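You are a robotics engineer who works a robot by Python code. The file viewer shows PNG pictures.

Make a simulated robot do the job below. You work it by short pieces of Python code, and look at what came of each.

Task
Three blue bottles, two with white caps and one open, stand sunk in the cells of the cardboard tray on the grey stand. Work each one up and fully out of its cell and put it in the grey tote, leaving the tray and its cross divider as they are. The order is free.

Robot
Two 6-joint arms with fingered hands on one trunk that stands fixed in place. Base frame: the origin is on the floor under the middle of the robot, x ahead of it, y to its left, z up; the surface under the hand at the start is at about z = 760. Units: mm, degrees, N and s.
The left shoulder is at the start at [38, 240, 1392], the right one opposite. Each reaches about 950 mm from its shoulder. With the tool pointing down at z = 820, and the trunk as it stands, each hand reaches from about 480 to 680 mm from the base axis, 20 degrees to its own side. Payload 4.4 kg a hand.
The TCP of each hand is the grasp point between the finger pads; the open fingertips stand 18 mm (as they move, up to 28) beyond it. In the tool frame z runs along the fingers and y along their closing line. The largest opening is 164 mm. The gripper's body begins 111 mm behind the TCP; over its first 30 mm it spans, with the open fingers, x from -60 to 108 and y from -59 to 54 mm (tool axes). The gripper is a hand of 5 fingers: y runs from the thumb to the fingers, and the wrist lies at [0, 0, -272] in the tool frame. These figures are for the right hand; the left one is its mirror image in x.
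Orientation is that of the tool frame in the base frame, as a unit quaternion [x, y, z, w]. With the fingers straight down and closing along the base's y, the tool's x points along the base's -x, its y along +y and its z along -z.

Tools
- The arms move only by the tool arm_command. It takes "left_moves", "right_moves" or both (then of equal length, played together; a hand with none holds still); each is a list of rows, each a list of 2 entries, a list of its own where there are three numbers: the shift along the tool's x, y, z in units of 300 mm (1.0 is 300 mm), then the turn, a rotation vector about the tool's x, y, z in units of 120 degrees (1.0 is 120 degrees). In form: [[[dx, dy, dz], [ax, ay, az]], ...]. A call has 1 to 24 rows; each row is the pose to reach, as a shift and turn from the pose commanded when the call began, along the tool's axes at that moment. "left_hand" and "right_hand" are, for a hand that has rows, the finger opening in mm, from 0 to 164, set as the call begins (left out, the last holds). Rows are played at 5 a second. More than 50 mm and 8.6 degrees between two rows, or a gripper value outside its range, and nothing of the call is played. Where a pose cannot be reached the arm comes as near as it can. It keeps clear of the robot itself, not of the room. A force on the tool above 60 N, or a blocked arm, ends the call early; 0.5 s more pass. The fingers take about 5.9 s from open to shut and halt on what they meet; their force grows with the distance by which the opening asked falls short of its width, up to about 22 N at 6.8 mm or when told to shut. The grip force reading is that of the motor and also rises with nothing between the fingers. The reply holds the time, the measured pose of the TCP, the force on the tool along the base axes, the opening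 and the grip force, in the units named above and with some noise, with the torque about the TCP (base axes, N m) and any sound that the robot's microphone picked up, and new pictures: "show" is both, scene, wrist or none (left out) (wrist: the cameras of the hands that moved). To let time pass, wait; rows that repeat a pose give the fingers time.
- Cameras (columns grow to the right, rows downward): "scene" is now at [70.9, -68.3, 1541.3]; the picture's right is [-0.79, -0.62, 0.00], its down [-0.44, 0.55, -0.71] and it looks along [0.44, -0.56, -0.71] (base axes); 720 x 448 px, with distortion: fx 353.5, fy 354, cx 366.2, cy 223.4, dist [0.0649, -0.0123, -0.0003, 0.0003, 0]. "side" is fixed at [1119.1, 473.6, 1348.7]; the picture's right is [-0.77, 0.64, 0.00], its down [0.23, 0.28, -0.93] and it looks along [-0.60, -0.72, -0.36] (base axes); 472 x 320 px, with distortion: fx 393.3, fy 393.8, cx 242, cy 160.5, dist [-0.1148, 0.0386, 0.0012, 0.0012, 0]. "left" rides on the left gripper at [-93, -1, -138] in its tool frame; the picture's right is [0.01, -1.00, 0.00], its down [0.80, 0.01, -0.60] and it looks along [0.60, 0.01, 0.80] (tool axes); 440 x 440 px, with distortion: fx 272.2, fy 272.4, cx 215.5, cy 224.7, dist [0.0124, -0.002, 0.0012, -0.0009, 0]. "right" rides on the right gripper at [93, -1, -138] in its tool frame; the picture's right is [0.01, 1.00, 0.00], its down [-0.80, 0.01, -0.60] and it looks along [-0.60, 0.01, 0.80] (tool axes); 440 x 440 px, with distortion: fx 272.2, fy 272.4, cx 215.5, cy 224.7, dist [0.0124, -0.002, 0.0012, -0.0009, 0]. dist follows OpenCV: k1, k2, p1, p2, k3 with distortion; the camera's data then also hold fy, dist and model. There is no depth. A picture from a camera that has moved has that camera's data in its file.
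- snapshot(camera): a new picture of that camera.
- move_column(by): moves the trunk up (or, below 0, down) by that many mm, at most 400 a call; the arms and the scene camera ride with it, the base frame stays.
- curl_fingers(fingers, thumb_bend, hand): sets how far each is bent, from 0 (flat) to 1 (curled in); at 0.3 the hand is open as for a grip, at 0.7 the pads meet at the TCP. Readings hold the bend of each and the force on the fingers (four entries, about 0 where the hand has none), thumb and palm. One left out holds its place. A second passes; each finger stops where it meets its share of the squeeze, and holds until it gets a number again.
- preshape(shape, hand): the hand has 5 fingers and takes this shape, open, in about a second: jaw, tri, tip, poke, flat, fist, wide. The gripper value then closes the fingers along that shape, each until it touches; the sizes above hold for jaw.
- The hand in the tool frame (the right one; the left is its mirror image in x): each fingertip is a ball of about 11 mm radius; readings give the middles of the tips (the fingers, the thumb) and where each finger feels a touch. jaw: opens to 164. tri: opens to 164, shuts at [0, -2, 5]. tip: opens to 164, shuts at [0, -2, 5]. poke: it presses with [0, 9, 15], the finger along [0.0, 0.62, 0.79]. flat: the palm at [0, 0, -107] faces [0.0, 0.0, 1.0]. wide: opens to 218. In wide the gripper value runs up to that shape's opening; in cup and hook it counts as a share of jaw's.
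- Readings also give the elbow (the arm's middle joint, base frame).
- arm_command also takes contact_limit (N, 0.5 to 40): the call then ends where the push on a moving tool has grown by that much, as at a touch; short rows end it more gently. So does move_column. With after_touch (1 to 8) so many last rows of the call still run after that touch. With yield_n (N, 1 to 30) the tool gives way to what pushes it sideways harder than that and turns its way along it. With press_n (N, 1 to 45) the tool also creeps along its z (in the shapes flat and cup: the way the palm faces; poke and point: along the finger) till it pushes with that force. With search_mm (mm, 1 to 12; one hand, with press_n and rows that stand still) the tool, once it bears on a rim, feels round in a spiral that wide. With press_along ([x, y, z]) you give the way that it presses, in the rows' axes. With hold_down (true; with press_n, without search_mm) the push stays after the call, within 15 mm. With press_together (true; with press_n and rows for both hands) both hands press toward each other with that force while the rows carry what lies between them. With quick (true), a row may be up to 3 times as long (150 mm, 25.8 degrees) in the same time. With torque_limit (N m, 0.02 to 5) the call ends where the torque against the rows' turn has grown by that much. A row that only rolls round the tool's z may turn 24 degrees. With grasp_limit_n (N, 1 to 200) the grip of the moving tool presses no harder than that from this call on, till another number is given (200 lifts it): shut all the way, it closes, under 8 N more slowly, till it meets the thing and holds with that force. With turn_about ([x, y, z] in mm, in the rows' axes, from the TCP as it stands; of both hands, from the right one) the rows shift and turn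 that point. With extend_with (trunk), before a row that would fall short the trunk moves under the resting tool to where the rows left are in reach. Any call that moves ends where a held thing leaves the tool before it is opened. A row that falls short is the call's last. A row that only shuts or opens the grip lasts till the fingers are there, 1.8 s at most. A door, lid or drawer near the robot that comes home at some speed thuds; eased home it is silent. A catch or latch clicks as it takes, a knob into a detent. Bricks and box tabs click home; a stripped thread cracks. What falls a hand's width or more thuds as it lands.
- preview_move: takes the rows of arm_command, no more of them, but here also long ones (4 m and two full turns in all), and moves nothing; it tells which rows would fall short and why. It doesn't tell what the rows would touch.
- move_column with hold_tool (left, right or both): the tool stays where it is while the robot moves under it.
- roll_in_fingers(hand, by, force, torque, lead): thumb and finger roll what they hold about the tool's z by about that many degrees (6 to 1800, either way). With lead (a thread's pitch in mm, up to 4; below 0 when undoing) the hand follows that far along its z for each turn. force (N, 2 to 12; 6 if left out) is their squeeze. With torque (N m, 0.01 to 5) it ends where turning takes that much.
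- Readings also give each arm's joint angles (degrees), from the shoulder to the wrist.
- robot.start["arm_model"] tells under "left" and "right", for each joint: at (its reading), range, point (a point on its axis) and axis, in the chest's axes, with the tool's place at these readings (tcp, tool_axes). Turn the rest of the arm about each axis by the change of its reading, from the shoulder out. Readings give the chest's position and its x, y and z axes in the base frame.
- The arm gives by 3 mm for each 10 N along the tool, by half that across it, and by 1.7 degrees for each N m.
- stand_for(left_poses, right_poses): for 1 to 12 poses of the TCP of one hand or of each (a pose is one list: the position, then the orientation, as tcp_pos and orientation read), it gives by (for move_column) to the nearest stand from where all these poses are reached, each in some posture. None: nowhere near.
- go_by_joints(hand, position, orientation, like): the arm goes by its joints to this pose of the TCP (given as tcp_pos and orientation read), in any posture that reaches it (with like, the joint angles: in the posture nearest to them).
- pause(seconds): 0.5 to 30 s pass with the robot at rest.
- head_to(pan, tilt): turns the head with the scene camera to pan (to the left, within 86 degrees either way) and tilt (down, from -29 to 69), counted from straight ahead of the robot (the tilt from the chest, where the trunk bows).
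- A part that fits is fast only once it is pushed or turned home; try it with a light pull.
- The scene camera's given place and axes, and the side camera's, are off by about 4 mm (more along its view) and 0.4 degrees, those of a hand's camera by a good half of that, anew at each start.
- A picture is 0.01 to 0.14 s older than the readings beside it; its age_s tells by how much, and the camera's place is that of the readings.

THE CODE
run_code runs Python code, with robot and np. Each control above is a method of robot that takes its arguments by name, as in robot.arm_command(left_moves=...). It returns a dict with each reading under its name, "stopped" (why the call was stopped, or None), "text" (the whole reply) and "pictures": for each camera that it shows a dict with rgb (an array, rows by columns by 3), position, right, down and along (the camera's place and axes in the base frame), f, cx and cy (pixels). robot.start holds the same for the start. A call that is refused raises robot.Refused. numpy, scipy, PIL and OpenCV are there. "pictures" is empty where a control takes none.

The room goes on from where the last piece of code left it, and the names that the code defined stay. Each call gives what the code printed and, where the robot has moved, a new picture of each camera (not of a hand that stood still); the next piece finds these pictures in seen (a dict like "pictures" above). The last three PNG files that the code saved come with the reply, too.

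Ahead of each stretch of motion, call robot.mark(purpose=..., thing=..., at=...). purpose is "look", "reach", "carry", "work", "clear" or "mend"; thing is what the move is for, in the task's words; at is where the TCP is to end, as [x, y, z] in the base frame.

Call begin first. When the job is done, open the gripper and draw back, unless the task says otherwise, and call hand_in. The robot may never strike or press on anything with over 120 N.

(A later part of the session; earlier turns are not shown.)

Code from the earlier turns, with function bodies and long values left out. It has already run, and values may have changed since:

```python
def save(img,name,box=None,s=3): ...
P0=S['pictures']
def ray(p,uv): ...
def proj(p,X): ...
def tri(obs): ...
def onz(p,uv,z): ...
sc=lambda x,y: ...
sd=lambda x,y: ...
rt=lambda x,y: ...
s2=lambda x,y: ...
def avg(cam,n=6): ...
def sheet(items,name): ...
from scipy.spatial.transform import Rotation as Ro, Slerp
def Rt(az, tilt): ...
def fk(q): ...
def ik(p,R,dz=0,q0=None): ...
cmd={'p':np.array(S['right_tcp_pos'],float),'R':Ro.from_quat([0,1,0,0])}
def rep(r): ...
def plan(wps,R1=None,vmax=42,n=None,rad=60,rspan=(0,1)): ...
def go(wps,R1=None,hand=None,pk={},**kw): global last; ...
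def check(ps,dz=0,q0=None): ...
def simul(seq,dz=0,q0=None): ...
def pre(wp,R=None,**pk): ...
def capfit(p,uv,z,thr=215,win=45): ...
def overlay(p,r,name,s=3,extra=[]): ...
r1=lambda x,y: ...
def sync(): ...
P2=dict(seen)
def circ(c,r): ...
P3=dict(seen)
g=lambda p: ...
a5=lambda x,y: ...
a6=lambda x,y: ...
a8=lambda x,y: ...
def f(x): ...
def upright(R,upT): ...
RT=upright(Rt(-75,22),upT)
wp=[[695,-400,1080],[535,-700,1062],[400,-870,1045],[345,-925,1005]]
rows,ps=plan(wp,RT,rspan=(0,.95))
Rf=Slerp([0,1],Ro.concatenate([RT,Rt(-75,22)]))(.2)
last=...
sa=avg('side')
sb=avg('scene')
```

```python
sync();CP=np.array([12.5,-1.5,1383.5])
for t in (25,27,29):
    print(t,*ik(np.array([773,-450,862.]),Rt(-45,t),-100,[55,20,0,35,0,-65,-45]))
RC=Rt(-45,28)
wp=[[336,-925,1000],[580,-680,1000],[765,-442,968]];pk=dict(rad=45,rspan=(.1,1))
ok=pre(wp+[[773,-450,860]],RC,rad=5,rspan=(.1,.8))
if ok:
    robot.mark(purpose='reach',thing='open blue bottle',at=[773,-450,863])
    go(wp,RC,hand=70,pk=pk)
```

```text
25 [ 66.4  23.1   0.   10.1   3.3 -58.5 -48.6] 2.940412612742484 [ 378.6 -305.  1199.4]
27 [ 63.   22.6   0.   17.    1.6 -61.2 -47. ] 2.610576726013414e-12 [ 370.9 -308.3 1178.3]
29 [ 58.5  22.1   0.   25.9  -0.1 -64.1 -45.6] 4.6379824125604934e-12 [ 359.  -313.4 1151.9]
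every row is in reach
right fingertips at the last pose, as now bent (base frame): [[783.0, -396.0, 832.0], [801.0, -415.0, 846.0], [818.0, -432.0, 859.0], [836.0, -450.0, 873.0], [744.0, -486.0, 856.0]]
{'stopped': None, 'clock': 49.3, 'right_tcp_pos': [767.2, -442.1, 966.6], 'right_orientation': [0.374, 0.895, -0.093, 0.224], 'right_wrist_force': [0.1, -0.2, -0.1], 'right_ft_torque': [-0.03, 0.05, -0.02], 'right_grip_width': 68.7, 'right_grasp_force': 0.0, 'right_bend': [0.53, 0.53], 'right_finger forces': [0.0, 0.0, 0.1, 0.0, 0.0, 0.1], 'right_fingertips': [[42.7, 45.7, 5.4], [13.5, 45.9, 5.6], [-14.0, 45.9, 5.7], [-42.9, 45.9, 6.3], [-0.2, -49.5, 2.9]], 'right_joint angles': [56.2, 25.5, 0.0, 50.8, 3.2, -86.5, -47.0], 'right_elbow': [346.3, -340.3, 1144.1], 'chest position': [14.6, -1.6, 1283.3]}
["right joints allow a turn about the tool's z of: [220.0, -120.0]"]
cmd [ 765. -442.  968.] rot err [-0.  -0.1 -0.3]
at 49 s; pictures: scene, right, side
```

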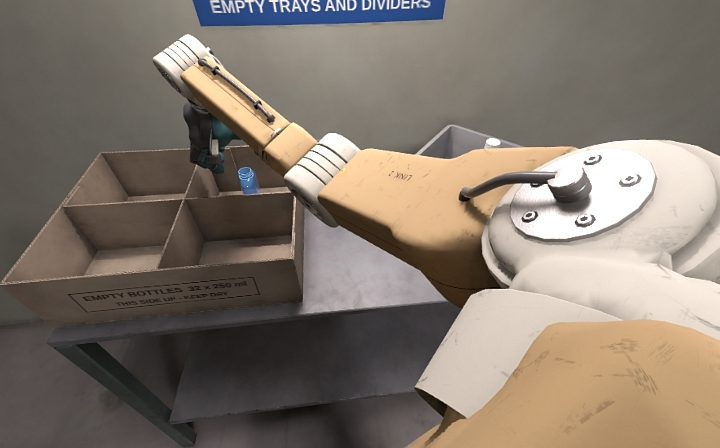

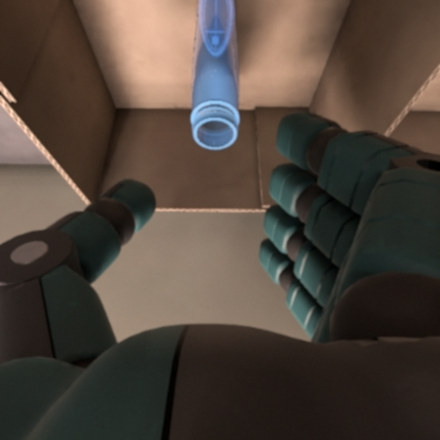

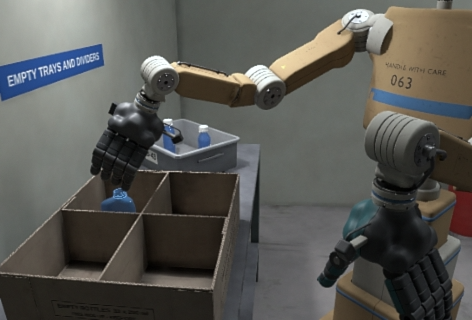

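```python
P10=dict(seen);sync();p=P10['right']
uu=np.array([1,-1,0])/2**.5;vv=np.array([1,1,0])/2**.5
uv=lambda X:np.array([X@uu,X@vv,X[2]])
X,e=tri([(p,(215,134)),rt(594,785),sd(479,360)]);print(X,e,uv(X))
for z in (897,900,903):X=onz(p,(215,134),z);print(X,uv(X))
print('tcp',uv(cmd['p']),'div',uv(onz(*r1(630,635),903)),uv(onz(*r1(84,407),903)),'far',uv(onz(p,(215,210),903)),'foot',uv(onz(p,(216,57),766)))
# outline in the side picture, on the bottle's mid plane
def onv(p,q,v):
    o,d=ray(p,q);return o+d*(v-o@vv)/(d@vv)
for q in [(330,125),(250,205),(430,195),(180,230),(115,275),(110,340),(480,225),(515,300),(528,370)]:
    print(q,uv(onv(sa,(92+(q[0]+.5)/12-.5,180+(q[1]+.5)/12-.5),226)))
for q in [(925,600),(730,560),(715,420),(790,180),(1050,400),(1020,210),(1025,510)]:
    print('r',q,uv(onv(P0['right'],(205+(q[0]-600+.5)/10-.5,255+(q[1]+.5)/10-.5),228)))
save(g(p),'a.png',(130,0,300,170),6)
```

```text
[ 771.3 -448.8  900.5] [3.5, 2.7, 5.7] [862.7 228.  900.5]
[ 771.5 -447.1  897. ] [861.7 229.4 897. ]
[ 769.3 -444.8  900. ] [858.5 229.5 900. ]
[ 767.1 -442.6  903. ] [855.4 229.5 903. ]
tcp [854.6 230.2 966.2] div [761.4 350.4 903. ] [762.7 105.4 903. ] far [969.8 229.7 903. ] foot [889.8 229.8 766. ]
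(330, 125) [868.  226.  903.2]
(250, 205) [889.5 226.  882.4]
(430, 195) [846.5 226.  887.1]
(180, 230) [907.1 226.  875.2]
(115, 275) [924.5 226.  862.9]
(110, 340) [928.1 226.  846.1]
(480, 225) [835.6 226.  880.2]
(515, 300) [829.5 226.  861.9]
(528, 370) [828.3 226.  844.3]
r (925, 600) [862.9 228.  899.3]
r (730, 560) [920.5 228.  859.9]
r (715, 420) [925.2 228.  816.7]
r (790, 180) [897.3 228.  754.4]
r (1050, 400) [823.7 228.  868.1]
r (1020, 210) [825.3 228.  811.8]
r (1025, 510) [833.8 228.  891.5]
at 49 s; pictures: a.png
```

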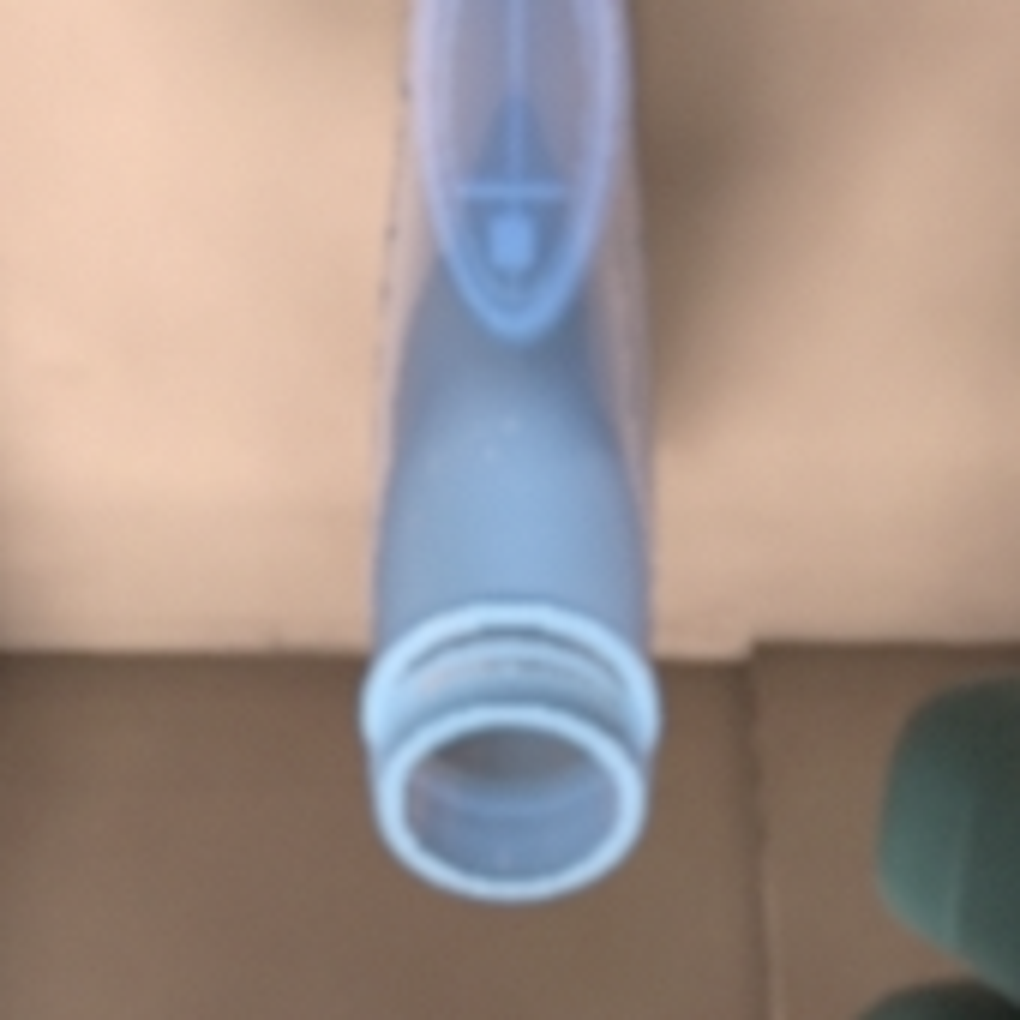

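```python
tg=868.5*uu+230.5*vv+[0,0,862]
if pre([tg]): go([tg],pk=dict(n=7))
```

```text
every row is in reach
right fingertips at the last pose, as now bent (base frame): [[786.0, -396.0, 837.0], [804.0, -414.0, 851.0], [821.0, -432.0, 864.0], [839.0, -450.0, 878.0], [744.0, -489.0, 860.0]]
{'stopped': None, 'clock': 51.2, 'right_tcp_pos': [780.8, -452.8, 862.5], 'right_orientation': [0.374, 0.896, -0.094, 0.221], 'right_wrist_force': [1.4, -0.4, -0.2], 'right_ft_torque': [-0.02, 0.05, 0.0], 'right_grip_width': 68.7, 'right_grasp_force': 0.0, 'right_bend': [0.53, 0.53], 'right_finger forces': [0.0, 0.1, 0.0, 0.0, 0.0, 0.0], 'right_fingertips': [[42.7, 45.7, 5.4], [13.5, 45.9, 5.6], [-14.0, 45.9, 5.7], [-42.9, 45.9, 6.3], [-0.2, -49.5, 2.9]], 'right_joint angles': [60.0, 22.7, 0.0, 25.7, 0.8, -65.4, -45.8], 'right_elbow': [362.5, -310.9, 1158.1], 'chest position': [14.9, -1.4, 1283.3]}
["right joints allow a turn about the tool's z of: [210.0, -120.0]"]
cmd [ 777.1 -451.1  862. ] rot err [ 0.   0.3 -0.4]
at 51 s; pictures: scene, right, side
```

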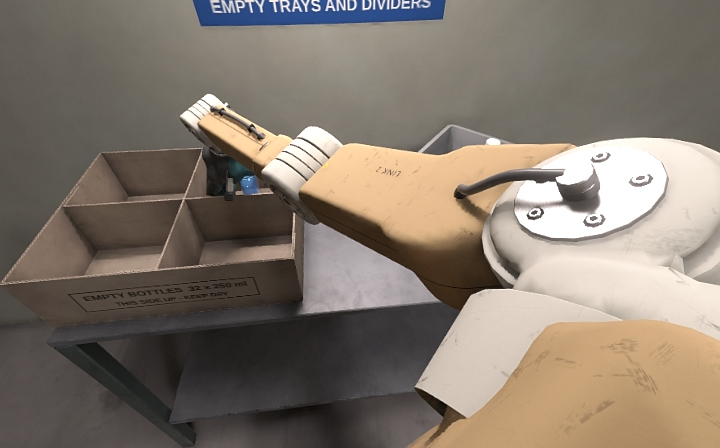

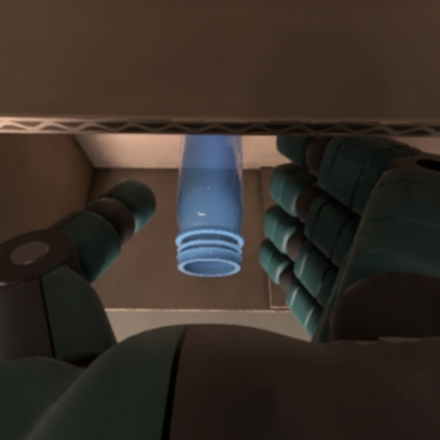

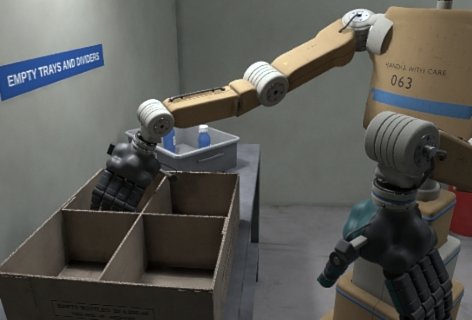

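```python
P11=dict(seen)
last=robot.arm_command(right_moves=[[[0,0,0],[0,0,0]]]*9,right_hand=20,grasp_limit_n=12);rep(last)
```

```text
{'stopped': None, 'clock': 54.3, 'right_tcp_pos': [780.8, -453.1, 862.5], 'right_orientation': [0.374, 0.896, -0.093, 0.221], 'right_wrist_force': [0.6, 0.2, -0.5], 'right_mean force': [-0.03, -0.03, 0.03], 'right_ft_torque': [0.02, -0.01, 0.01], 'right_grip_width': 29.4, 'right_grasp_force': 12.6, 'right_bend': [0.64, 0.62], 'right_finger forces': [0.0, 9.6, 0.6, 0.1, 10.6, 0.1], 'right_fingertips': [[43.4, 24.5, 7.5], [14.1, 24.3, 6.6], [-14.1, 23.3, 7.2], [-42.9, 24.9, 7.6], [-0.1, -28.8, 3.6]], 'right_touch': [None, [15.1, 16.4, 5.8], [-13.5, 14.5, 6.5], None, [3.1, -17.6, 2.4]], 'right_joint angles': [60.0, 22.7, 0.0, 25.7, 0.9, -65.4, -45.8], 'right_elbow': [362.5, -310.9, 1158.1], 'chest position': [14.9, -1.5, 1283.3]}
["right joints allow a turn about the tool's z of: [210.0, -120.0]"]
at 54 s; pictures: scene, right, side
```

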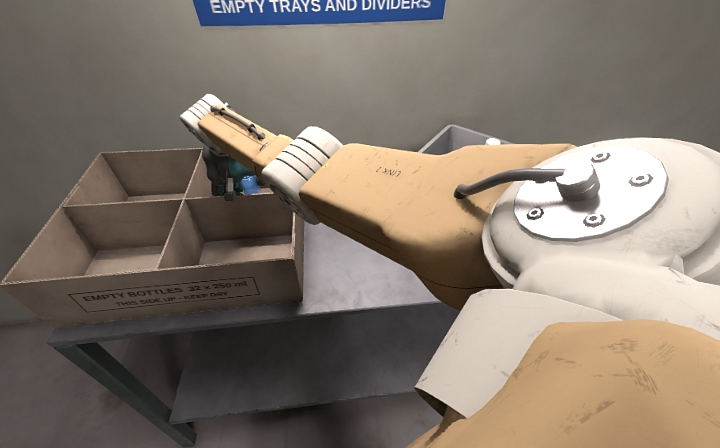

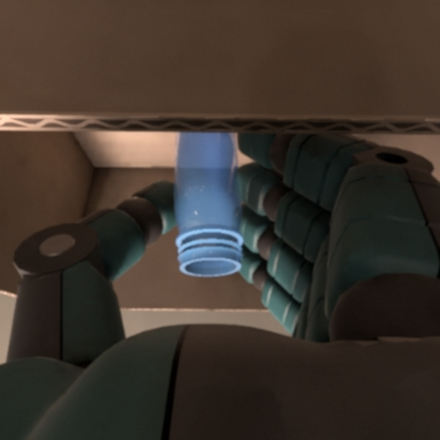

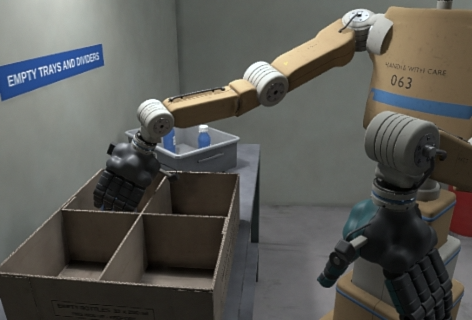

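```python
P12=dict(seen);sync()
robot.mark(purpose='carry',thing='open blue bottle',at=[395,-815,862])
go([[774,-450,1036]],pk=dict(n=10))
P13=robot.snapshot(camera='right')['pictures'];P13['side']=avg('side',3);P13['scene']=avg('scene',3)
sheet([(g(P13['right']),(150,40,280,290),4),(g(P13['side']),(80,130,160,215),7),(g(P13['scene']),(180,90,260,190),6)],'a.png')
```

```text
{'stopped': None, 'clock': 57.1, 'right_tcp_pos': [771.0, -450.7, 1035.5], 'right_orientation': [0.375, 0.895, -0.094, 0.222], 'right_wrist_force': [-0.1, 0.9, -0.6], 'right_ft_torque': [0.02, -0.02, 0.04], 'right_grip_width': 29.5, 'right_grasp_force': 12.2, 'right_bend': [0.64, 0.62], 'right_finger forces': [0.1, 9.9, 0.6, 0.1, 11.1, 0.0], 'right_fingertips': [[43.1, 24.5, 6.5], [14.0, 23.1, 6.6], [-14.5, 23.5, 5.7], [-43.1, 24.4, 6.3], [-0.1, -28.8, 3.6]], 'right_touch': [None, [14.9, 16.6, 5.7], [-12.7, 14.5, 6.1], None, [3.3, -17.9, 1.9]], 'right_joint angles': [61.6, 28.4, 0.0, 51.1, 4.9, -92.5, -49.1], 'right_elbow': [360.4, -345.9, 1181.3], 'chest position': [14.8, -1.6, 1283.3]}
["right joints allow a turn about the tool's z of: [220.0, -120.0]"]
cmd [ 774. -450. 1036.] rot err [-0.   0.1 -0.5]
None
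None
at 57 s; pictures: scene, right, side, a.png
```

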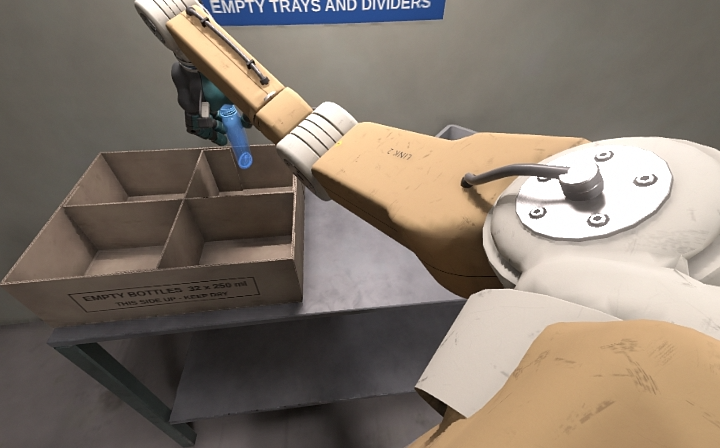

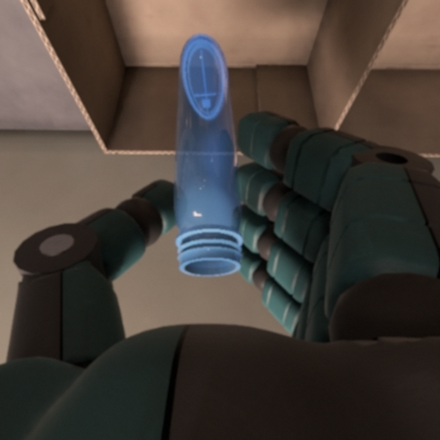

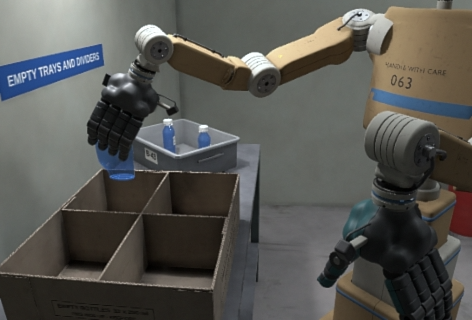

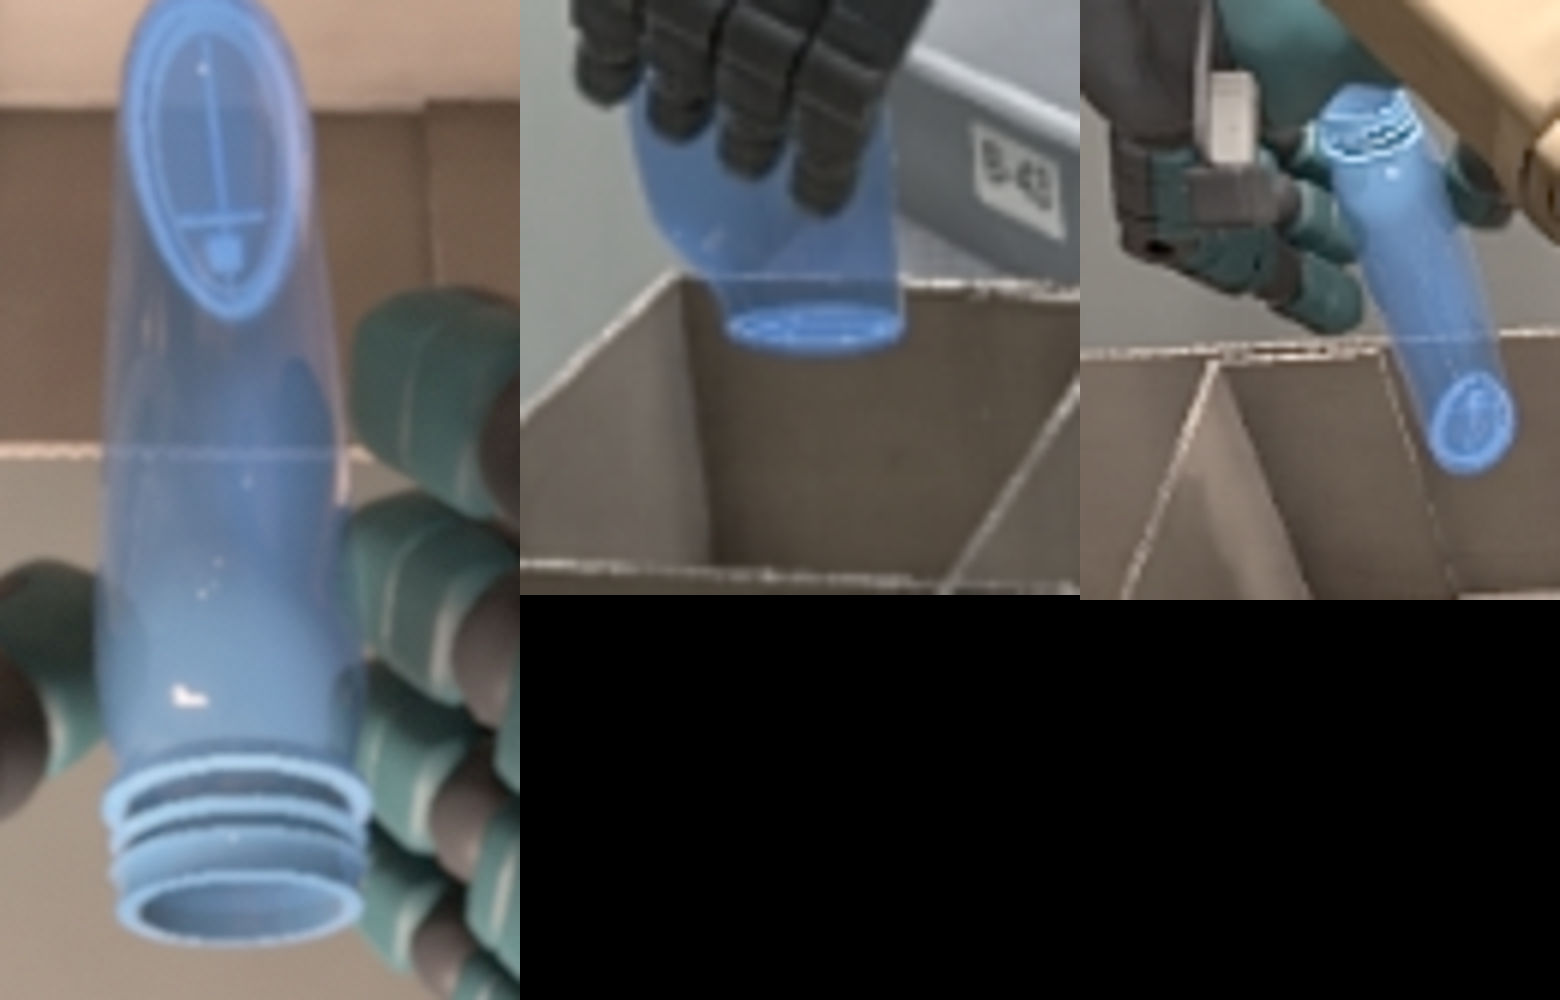

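```python
sync();p=P13['right'];dzl=cmd['p'][2]-862.5
top=onv(dict(p),(210,267),0) if False else None
def onu(p,q,u):
    o,d=ray(p,q);return o+d*(u-o@uu)/(d@uu)
du=cmd['p']@uu-np.array([780.8,-453,862.5])@uu
top=onu(p,(209.8,267),861+du);foot=onz(p,(204,79),764+dzl)
print(uv(top),uv(foot),uv(onz(p,(200.5,35),764+dzl)),uv(onz(p,(207.8,120),764+dzl)))
print('before',uv(onz(P10['right'],(215,134),898)),uv(onz(P10['right'],(215.8,10),764)))
lean=((top-foot)@vv+0.3)/134;print(np.degrees(lean))
up=np.array([0,0,1.])+lean*vv;up/=np.linalg.norm(up)
upT=Ro.from_quat(last['right_orientation']).inv().apply(up)
RT=upright(Rt(-70,28),upT)
wp=[[600,-660,1034],[440,-790,1005],[384,-810,960],[382,-810,880]]
simul([(wp,RT)],-100,last['right_joint angles']);pk=dict(rspan=(0,.75),rad=50)
rows,ps=plan(wp,RT,**pk);print(np.array([p for p,R in ps]));pre(wp,RT,**pk)
print('rim',onz(*rt(318,440),872),onz(*rt(215,10),872))
```

```text
[ 852.5  225.9 1073.7] [848.4 219.7 936.9] [818.9 218.6 936.9] [886.  221.5 936.9]
before [860.6 229.5 898. ] [848.2 229.4 764. ]
2.7894429298391583
   err 0.0 min [-11.6  28.3   0.   47.1   4.9 -97.3 -49.9] max [ 62.1  86.7   0.   81.   64.6 -61.8 -26.2] step [8.8 5.4 0.  4.9 6.  7.2 2.7]
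[[ 768.9 -453.5 1035.4]
 [ 760.2 -464.1 1035.3]
 [ 745.8 -481.7 1035.2]
 [ 725.7 -506.4 1035. ]
 [ 700.3 -537.4 1034.8]
 [ 675.  -568.3 1034.6]
 [ 649.6 -599.3 1034.4]
 [ 624.2 -630.2 1034.1]
 [ 596.9 -659.5 1032.2]
 [ 567.5 -686.3 1028.1]
 [ 536.8 -711.4 1022.5]
 [ 506.  -736.4 1017. ]
 [ 475.2 -761.3 1011.3]
 [ 443.8 -783.9 1001.6]
 [ 412.4 -799.8  982.8]
 [ 389.2 -808.   951.9]
 [ 383.  -810.   920.9]
 [ 382.5 -810.   898.2]
 [ 382.1 -810.   884.5]
 [ 382.  -810.   880. ]]
every row is in reach
right fingertips at the last pose, as now bent (base frame): [[392.0, -768.0, 857.0], [400.0, -793.0, 871.0], [407.0, -816.0, 884.0], [416.0, -840.0, 898.0], [353.0, -821.0, 878.0]]
rim [ 459.9 -635.7  872. ] [ 255.2 -642.7  872. ]
at 57 s; pictures: scene, side
```

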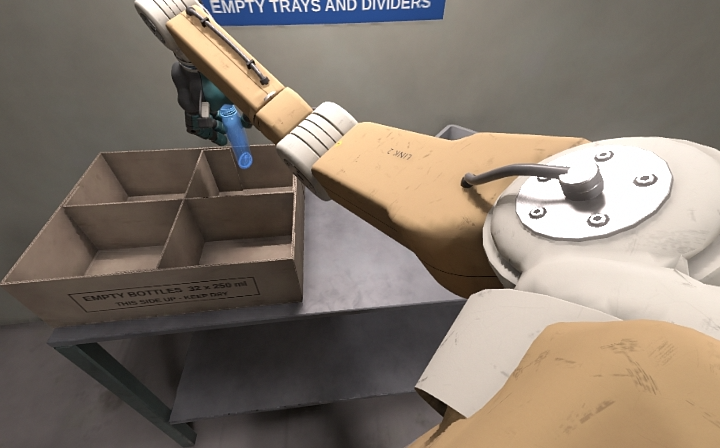

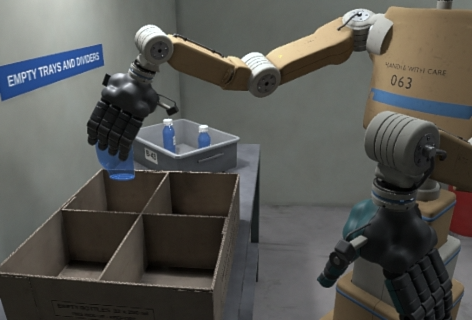

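```python
robot.mark(purpose='carry',thing='open blue bottle',at=[382,-810,862])
go(wp,RT,pk=pk)
```

```text
{'stopped': None, 'clock': 61.6, 'right_tcp_pos': [378.7, -808.5, 881.3], 'right_orientation': [0.564, 0.79, -0.122, 0.209], 'right_wrist_force': [0.1, -0.4, -0.5], 'right_ft_torque': [0.0, 0.0, -0.01], 'right_grip_width': 27.9, 'right_grasp_force': 12.0, 'right_bend': [0.64, 0.63], 'right_finger forces': [0.0, 8.9, 0.5, 0.1, 9.8, 0.0], 'right_fingertips': [[43.1, 24.5, 6.5], [14.0, 23.1, 6.6], [-14.5, 23.5, 5.7], [-43.1, 24.4, 6.3], [-0.2, -30.3, 4.5]], 'right_touch': [None, [14.3, 15.2, 5.8], [-13.2, 13.0, 5.7], None, [3.0, -18.8, 2.2]], 'right_joint angles': [-9.9, 76.9, 0.0, 79.7, 54.1, -61.9, -23.4], 'right_elbow': [15.1, -584.8, 1199.9], 'chest position': [11.3, -3.6, 1284.0]}
["right joints allow a turn about the tool's z of: [190.0, -140.0]"]
cmd [ 382. -810.  880.] rot err [-0.1  0.2 -0.4]
at 62 s; pictures: scene, right, side
```

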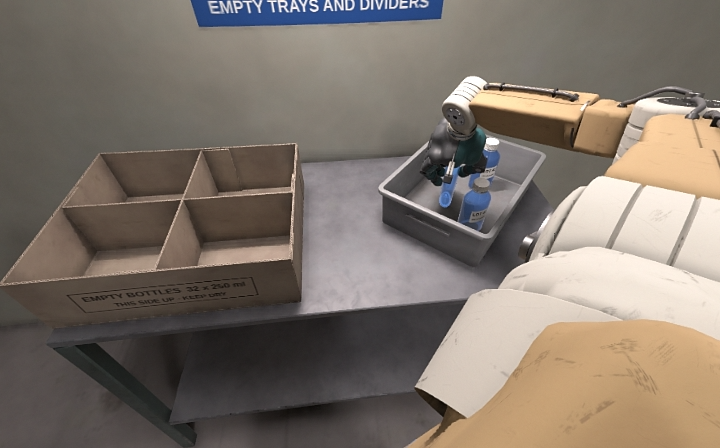

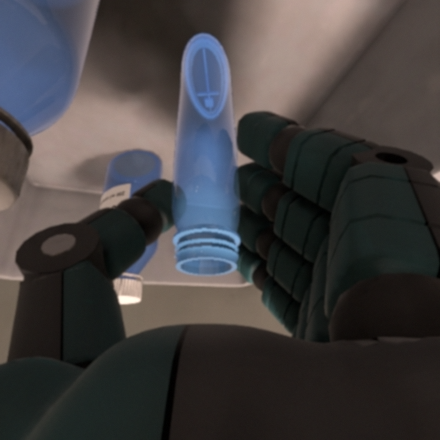

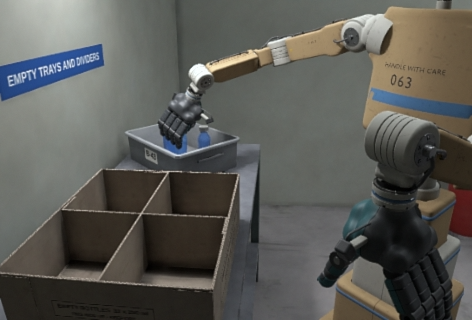

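```python
P14=dict(seen);sync()
Rf=Slerp([0,1],Ro.concatenate([RT,Rt(-70,28)]))(.5)
go([[387,-814,856]],Rf,pk=dict(n=11),contact_limit=2.0)
```

```text
{'stopped': "stopped in row 9 (right hand): the force on the tool changed by as much as was asked; the commanded pose now lies on the row's line, as far along as the tool got", 'clock': 63.9, 'right_tcp_pos': [385.7, -812.5, 862.4], 'right_orientation': [0.561, 0.792, -0.129, 0.203], 'right_wrist_force': [-0.6, -0.2, 0.7], 'right_ft_torque': [0.0, 0.04, 0.01], 'right_grip_width': 27.9, 'right_grasp_force': 12.1, 'right_bend': [0.64, 0.63], 'right_finger forces': [0.1, 8.9, 0.6, 0.1, 10.3, 0.1], 'right_fingertips': [[43.1, 24.5, 6.5], [14.0, 23.1, 6.6], [-14.5, 23.5, 5.7], [-43.1, 24.4, 6.3], [-0.2, -30.3, 4.5]], 'right_touch': [None, [13.8, 15.7, 5.5], [-13.4, 13.5, 5.9], None, [2.9, -18.8, 3.1]], 'right_joint angles': [-6.0, 72.3, 0.0, 76.2, 49.8, -63.7, -26.5], 'right_elbow': [27.0, -578.8, 1176.4], 'chest position': [11.1, -3.3, 1284.0]}
["right joints allow a turn about the tool's z of: [200.0, -140.0]", "stopped in row 9 (right hand): the force on the tool changed by as much as was asked; the commanded pose now lies on the row's line, as far along as the tool got"]
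cmd [ 385.7 -812.5  862.4] rot err [0. 0. 0.]
at 64 s; pictures: scene, right, side
```

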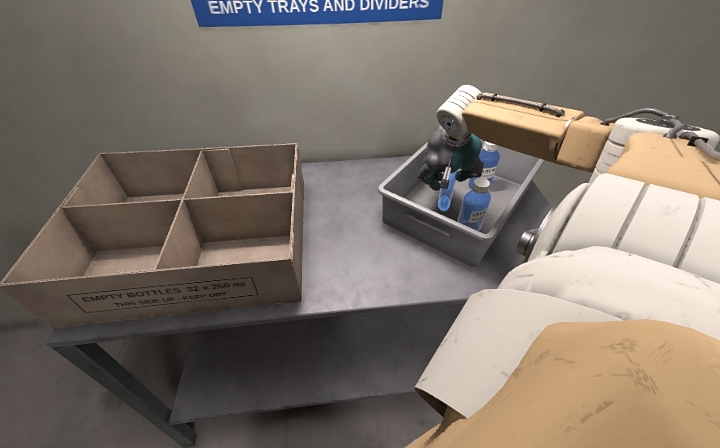

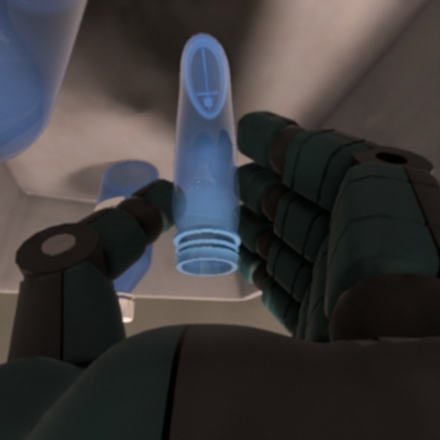

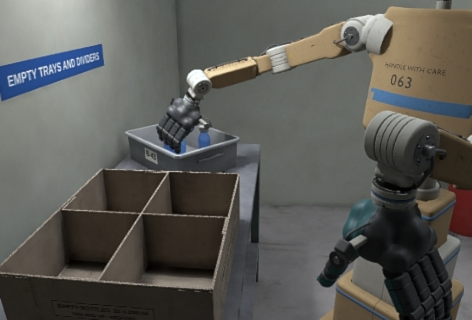

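```python
robot.mark(purpose='clear',thing='open blue bottle',at=[410,-780,1020])
last=robot.arm_command(right_moves=[[[0,0,0],[0,0,0]]],right_hand=66);rep(last)
```

```text
{'stopped': None, 'clock': 65.9, 'right_tcp_pos': [386.2, -814.3, 862.6], 'right_orientation': [0.561, 0.792, -0.129, 0.203], 'right_wrist_force': [0.4, 0.0, 0.0], 'right_mean force': [-0.1, -0.17, 0.68], 'right_ft_torque': [0.0, 0.0, 0.0], 'right_grip_width': 65.3, 'right_grasp_force': 0.1, 'right_bend': [0.54, 0.54], 'right_finger forces': [0.1, 0.0, 0.0, 0.0, 0.0, 0.0], 'right_fingertips': [[42.9, 44.4, 7.3], [14.3, 43.5, 6.7], [-14.2, 44.5, 7.5], [-43.2, 43.7, 6.7], [-0.2, -47.0, 3.8]], 'right_joint angles': [-5.9, 72.3, 0.0, 76.0, 49.9, -63.6, -26.6], 'right_elbow': [30.1, -581.5, 1174.2], 'chest position': [11.3, -3.4, 1284.0]}
["right joints allow a turn about the tool's z of: [200.0, -140.0]"]
at 66 s; pictures: scene, right, side
```

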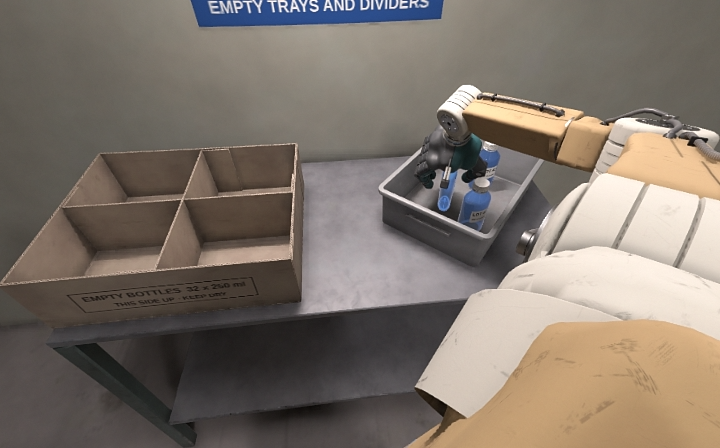

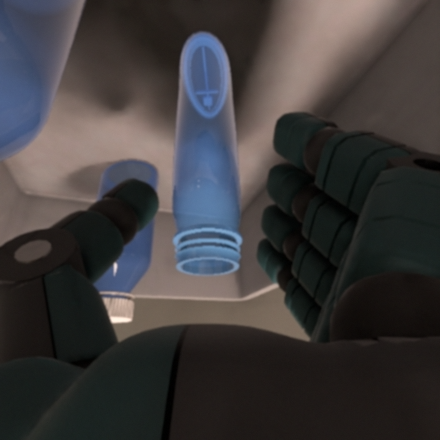

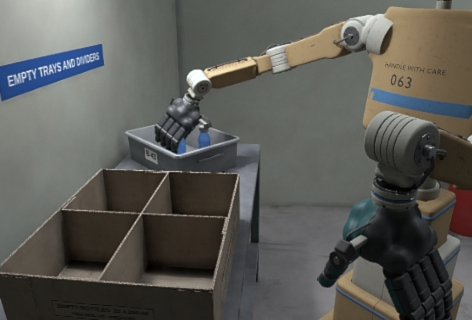

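```python
sync()
wp=[[cmd['p'][0],cmd['p'][1],1000],[470,-710,1030]]
if pre(wp,rad=45):
    robot.mark(purpose='clear',thing='open blue bottle',at=wp[-1])
    go(wp,pk=dict(rad=45,n=10))
a=robot.snapshot(camera='side')['pictures']['side'];b=robot.snapshot(camera='scene')['pictures']['scene']
sheet([(a['rgb'],(0,100,280,320),3),(P0['side']['rgb'],(0,100,280,320),3)],'a.png');save(b['rgb'],'b.png',(360,100,560,280),4)
```

```text
every row is in reach
right fingertips at the last pose, as now bent (base frame): [[499.0, -662.0, 1006.0], [507.0, -686.0, 1019.0], [515.0, -710.0, 1033.0], [524.0, -734.0, 1046.0], [425.0, -727.0, 1026.0]]
{'stopped': None, 'clock': 69.0, 'right_tcp_pos': [468.2, -711.1, 1030.3], 'right_orientation': [0.561, 0.792, -0.129, 0.203], 'right_wrist_force': [-0.1, 0.2, -0.4], 'right_ft_torque': [-0.01, 0.02, -0.02], 'right_grip_width': 65.6, 'right_grasp_force': 0.1, 'right_bend': [0.54, 0.54], 'right_finger forces': [0.0, 0.1, 0.0, 0.0, 0.0, 0.0], 'right_fingertips': [[42.9, 44.4, 7.3], [14.3, 43.5, 6.7], [-14.2, 44.5, 7.5], [-43.2, 43.7, 6.7], [-0.2, -47.0, 3.8]], 'right_joint angles': [11.0, 79.0, 0.0, 91.7, 52.9, -90.7, -16.9], 'right_elbow': [90.3, -586.8, 1226.2], 'chest position': [11.5, -3.9, 1283.8]}
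["right joints allow a turn about the tool's z of: [190.0, -150.0]"]
cmd [ 470. -710. 1030.] rot err [0. 0. 0.]
at 69 s; pictures: scene, right, side, a.png, b.png
```

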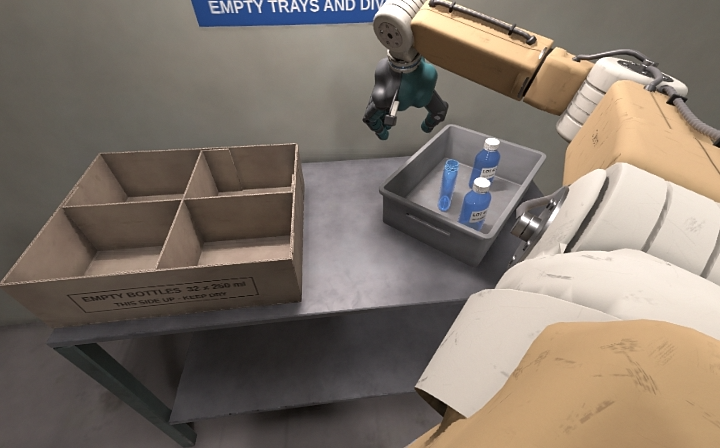

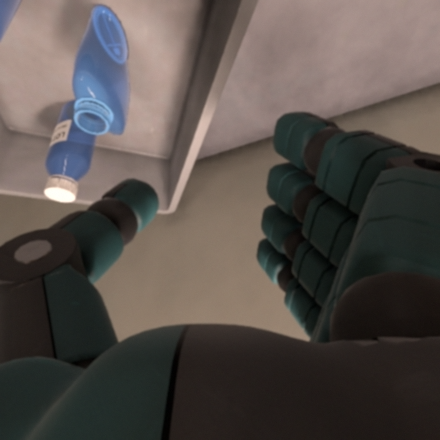

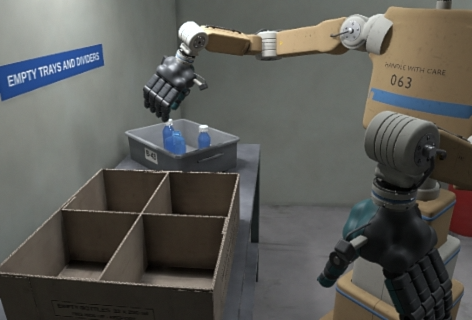

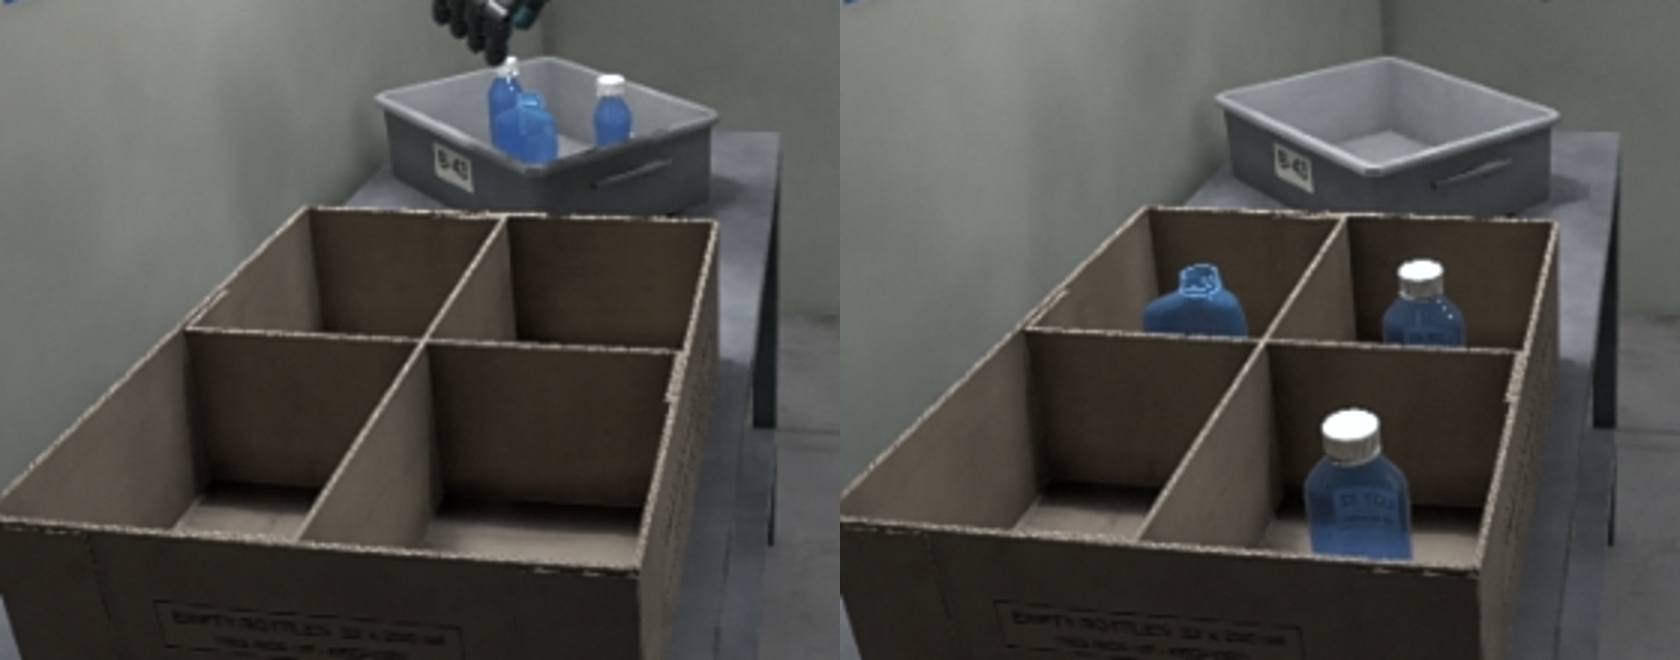

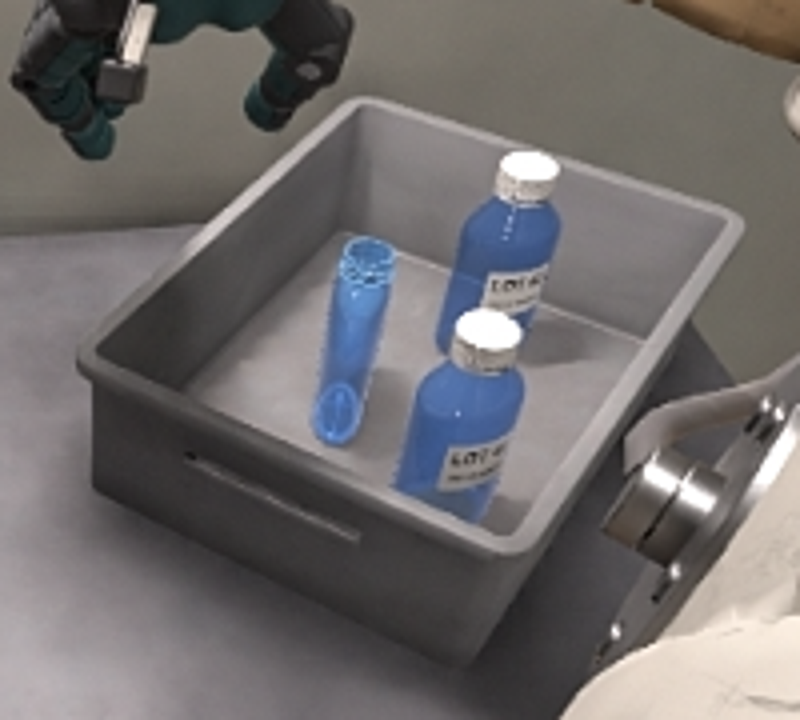

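Request:
hand_in()

```text
Handed in.
```

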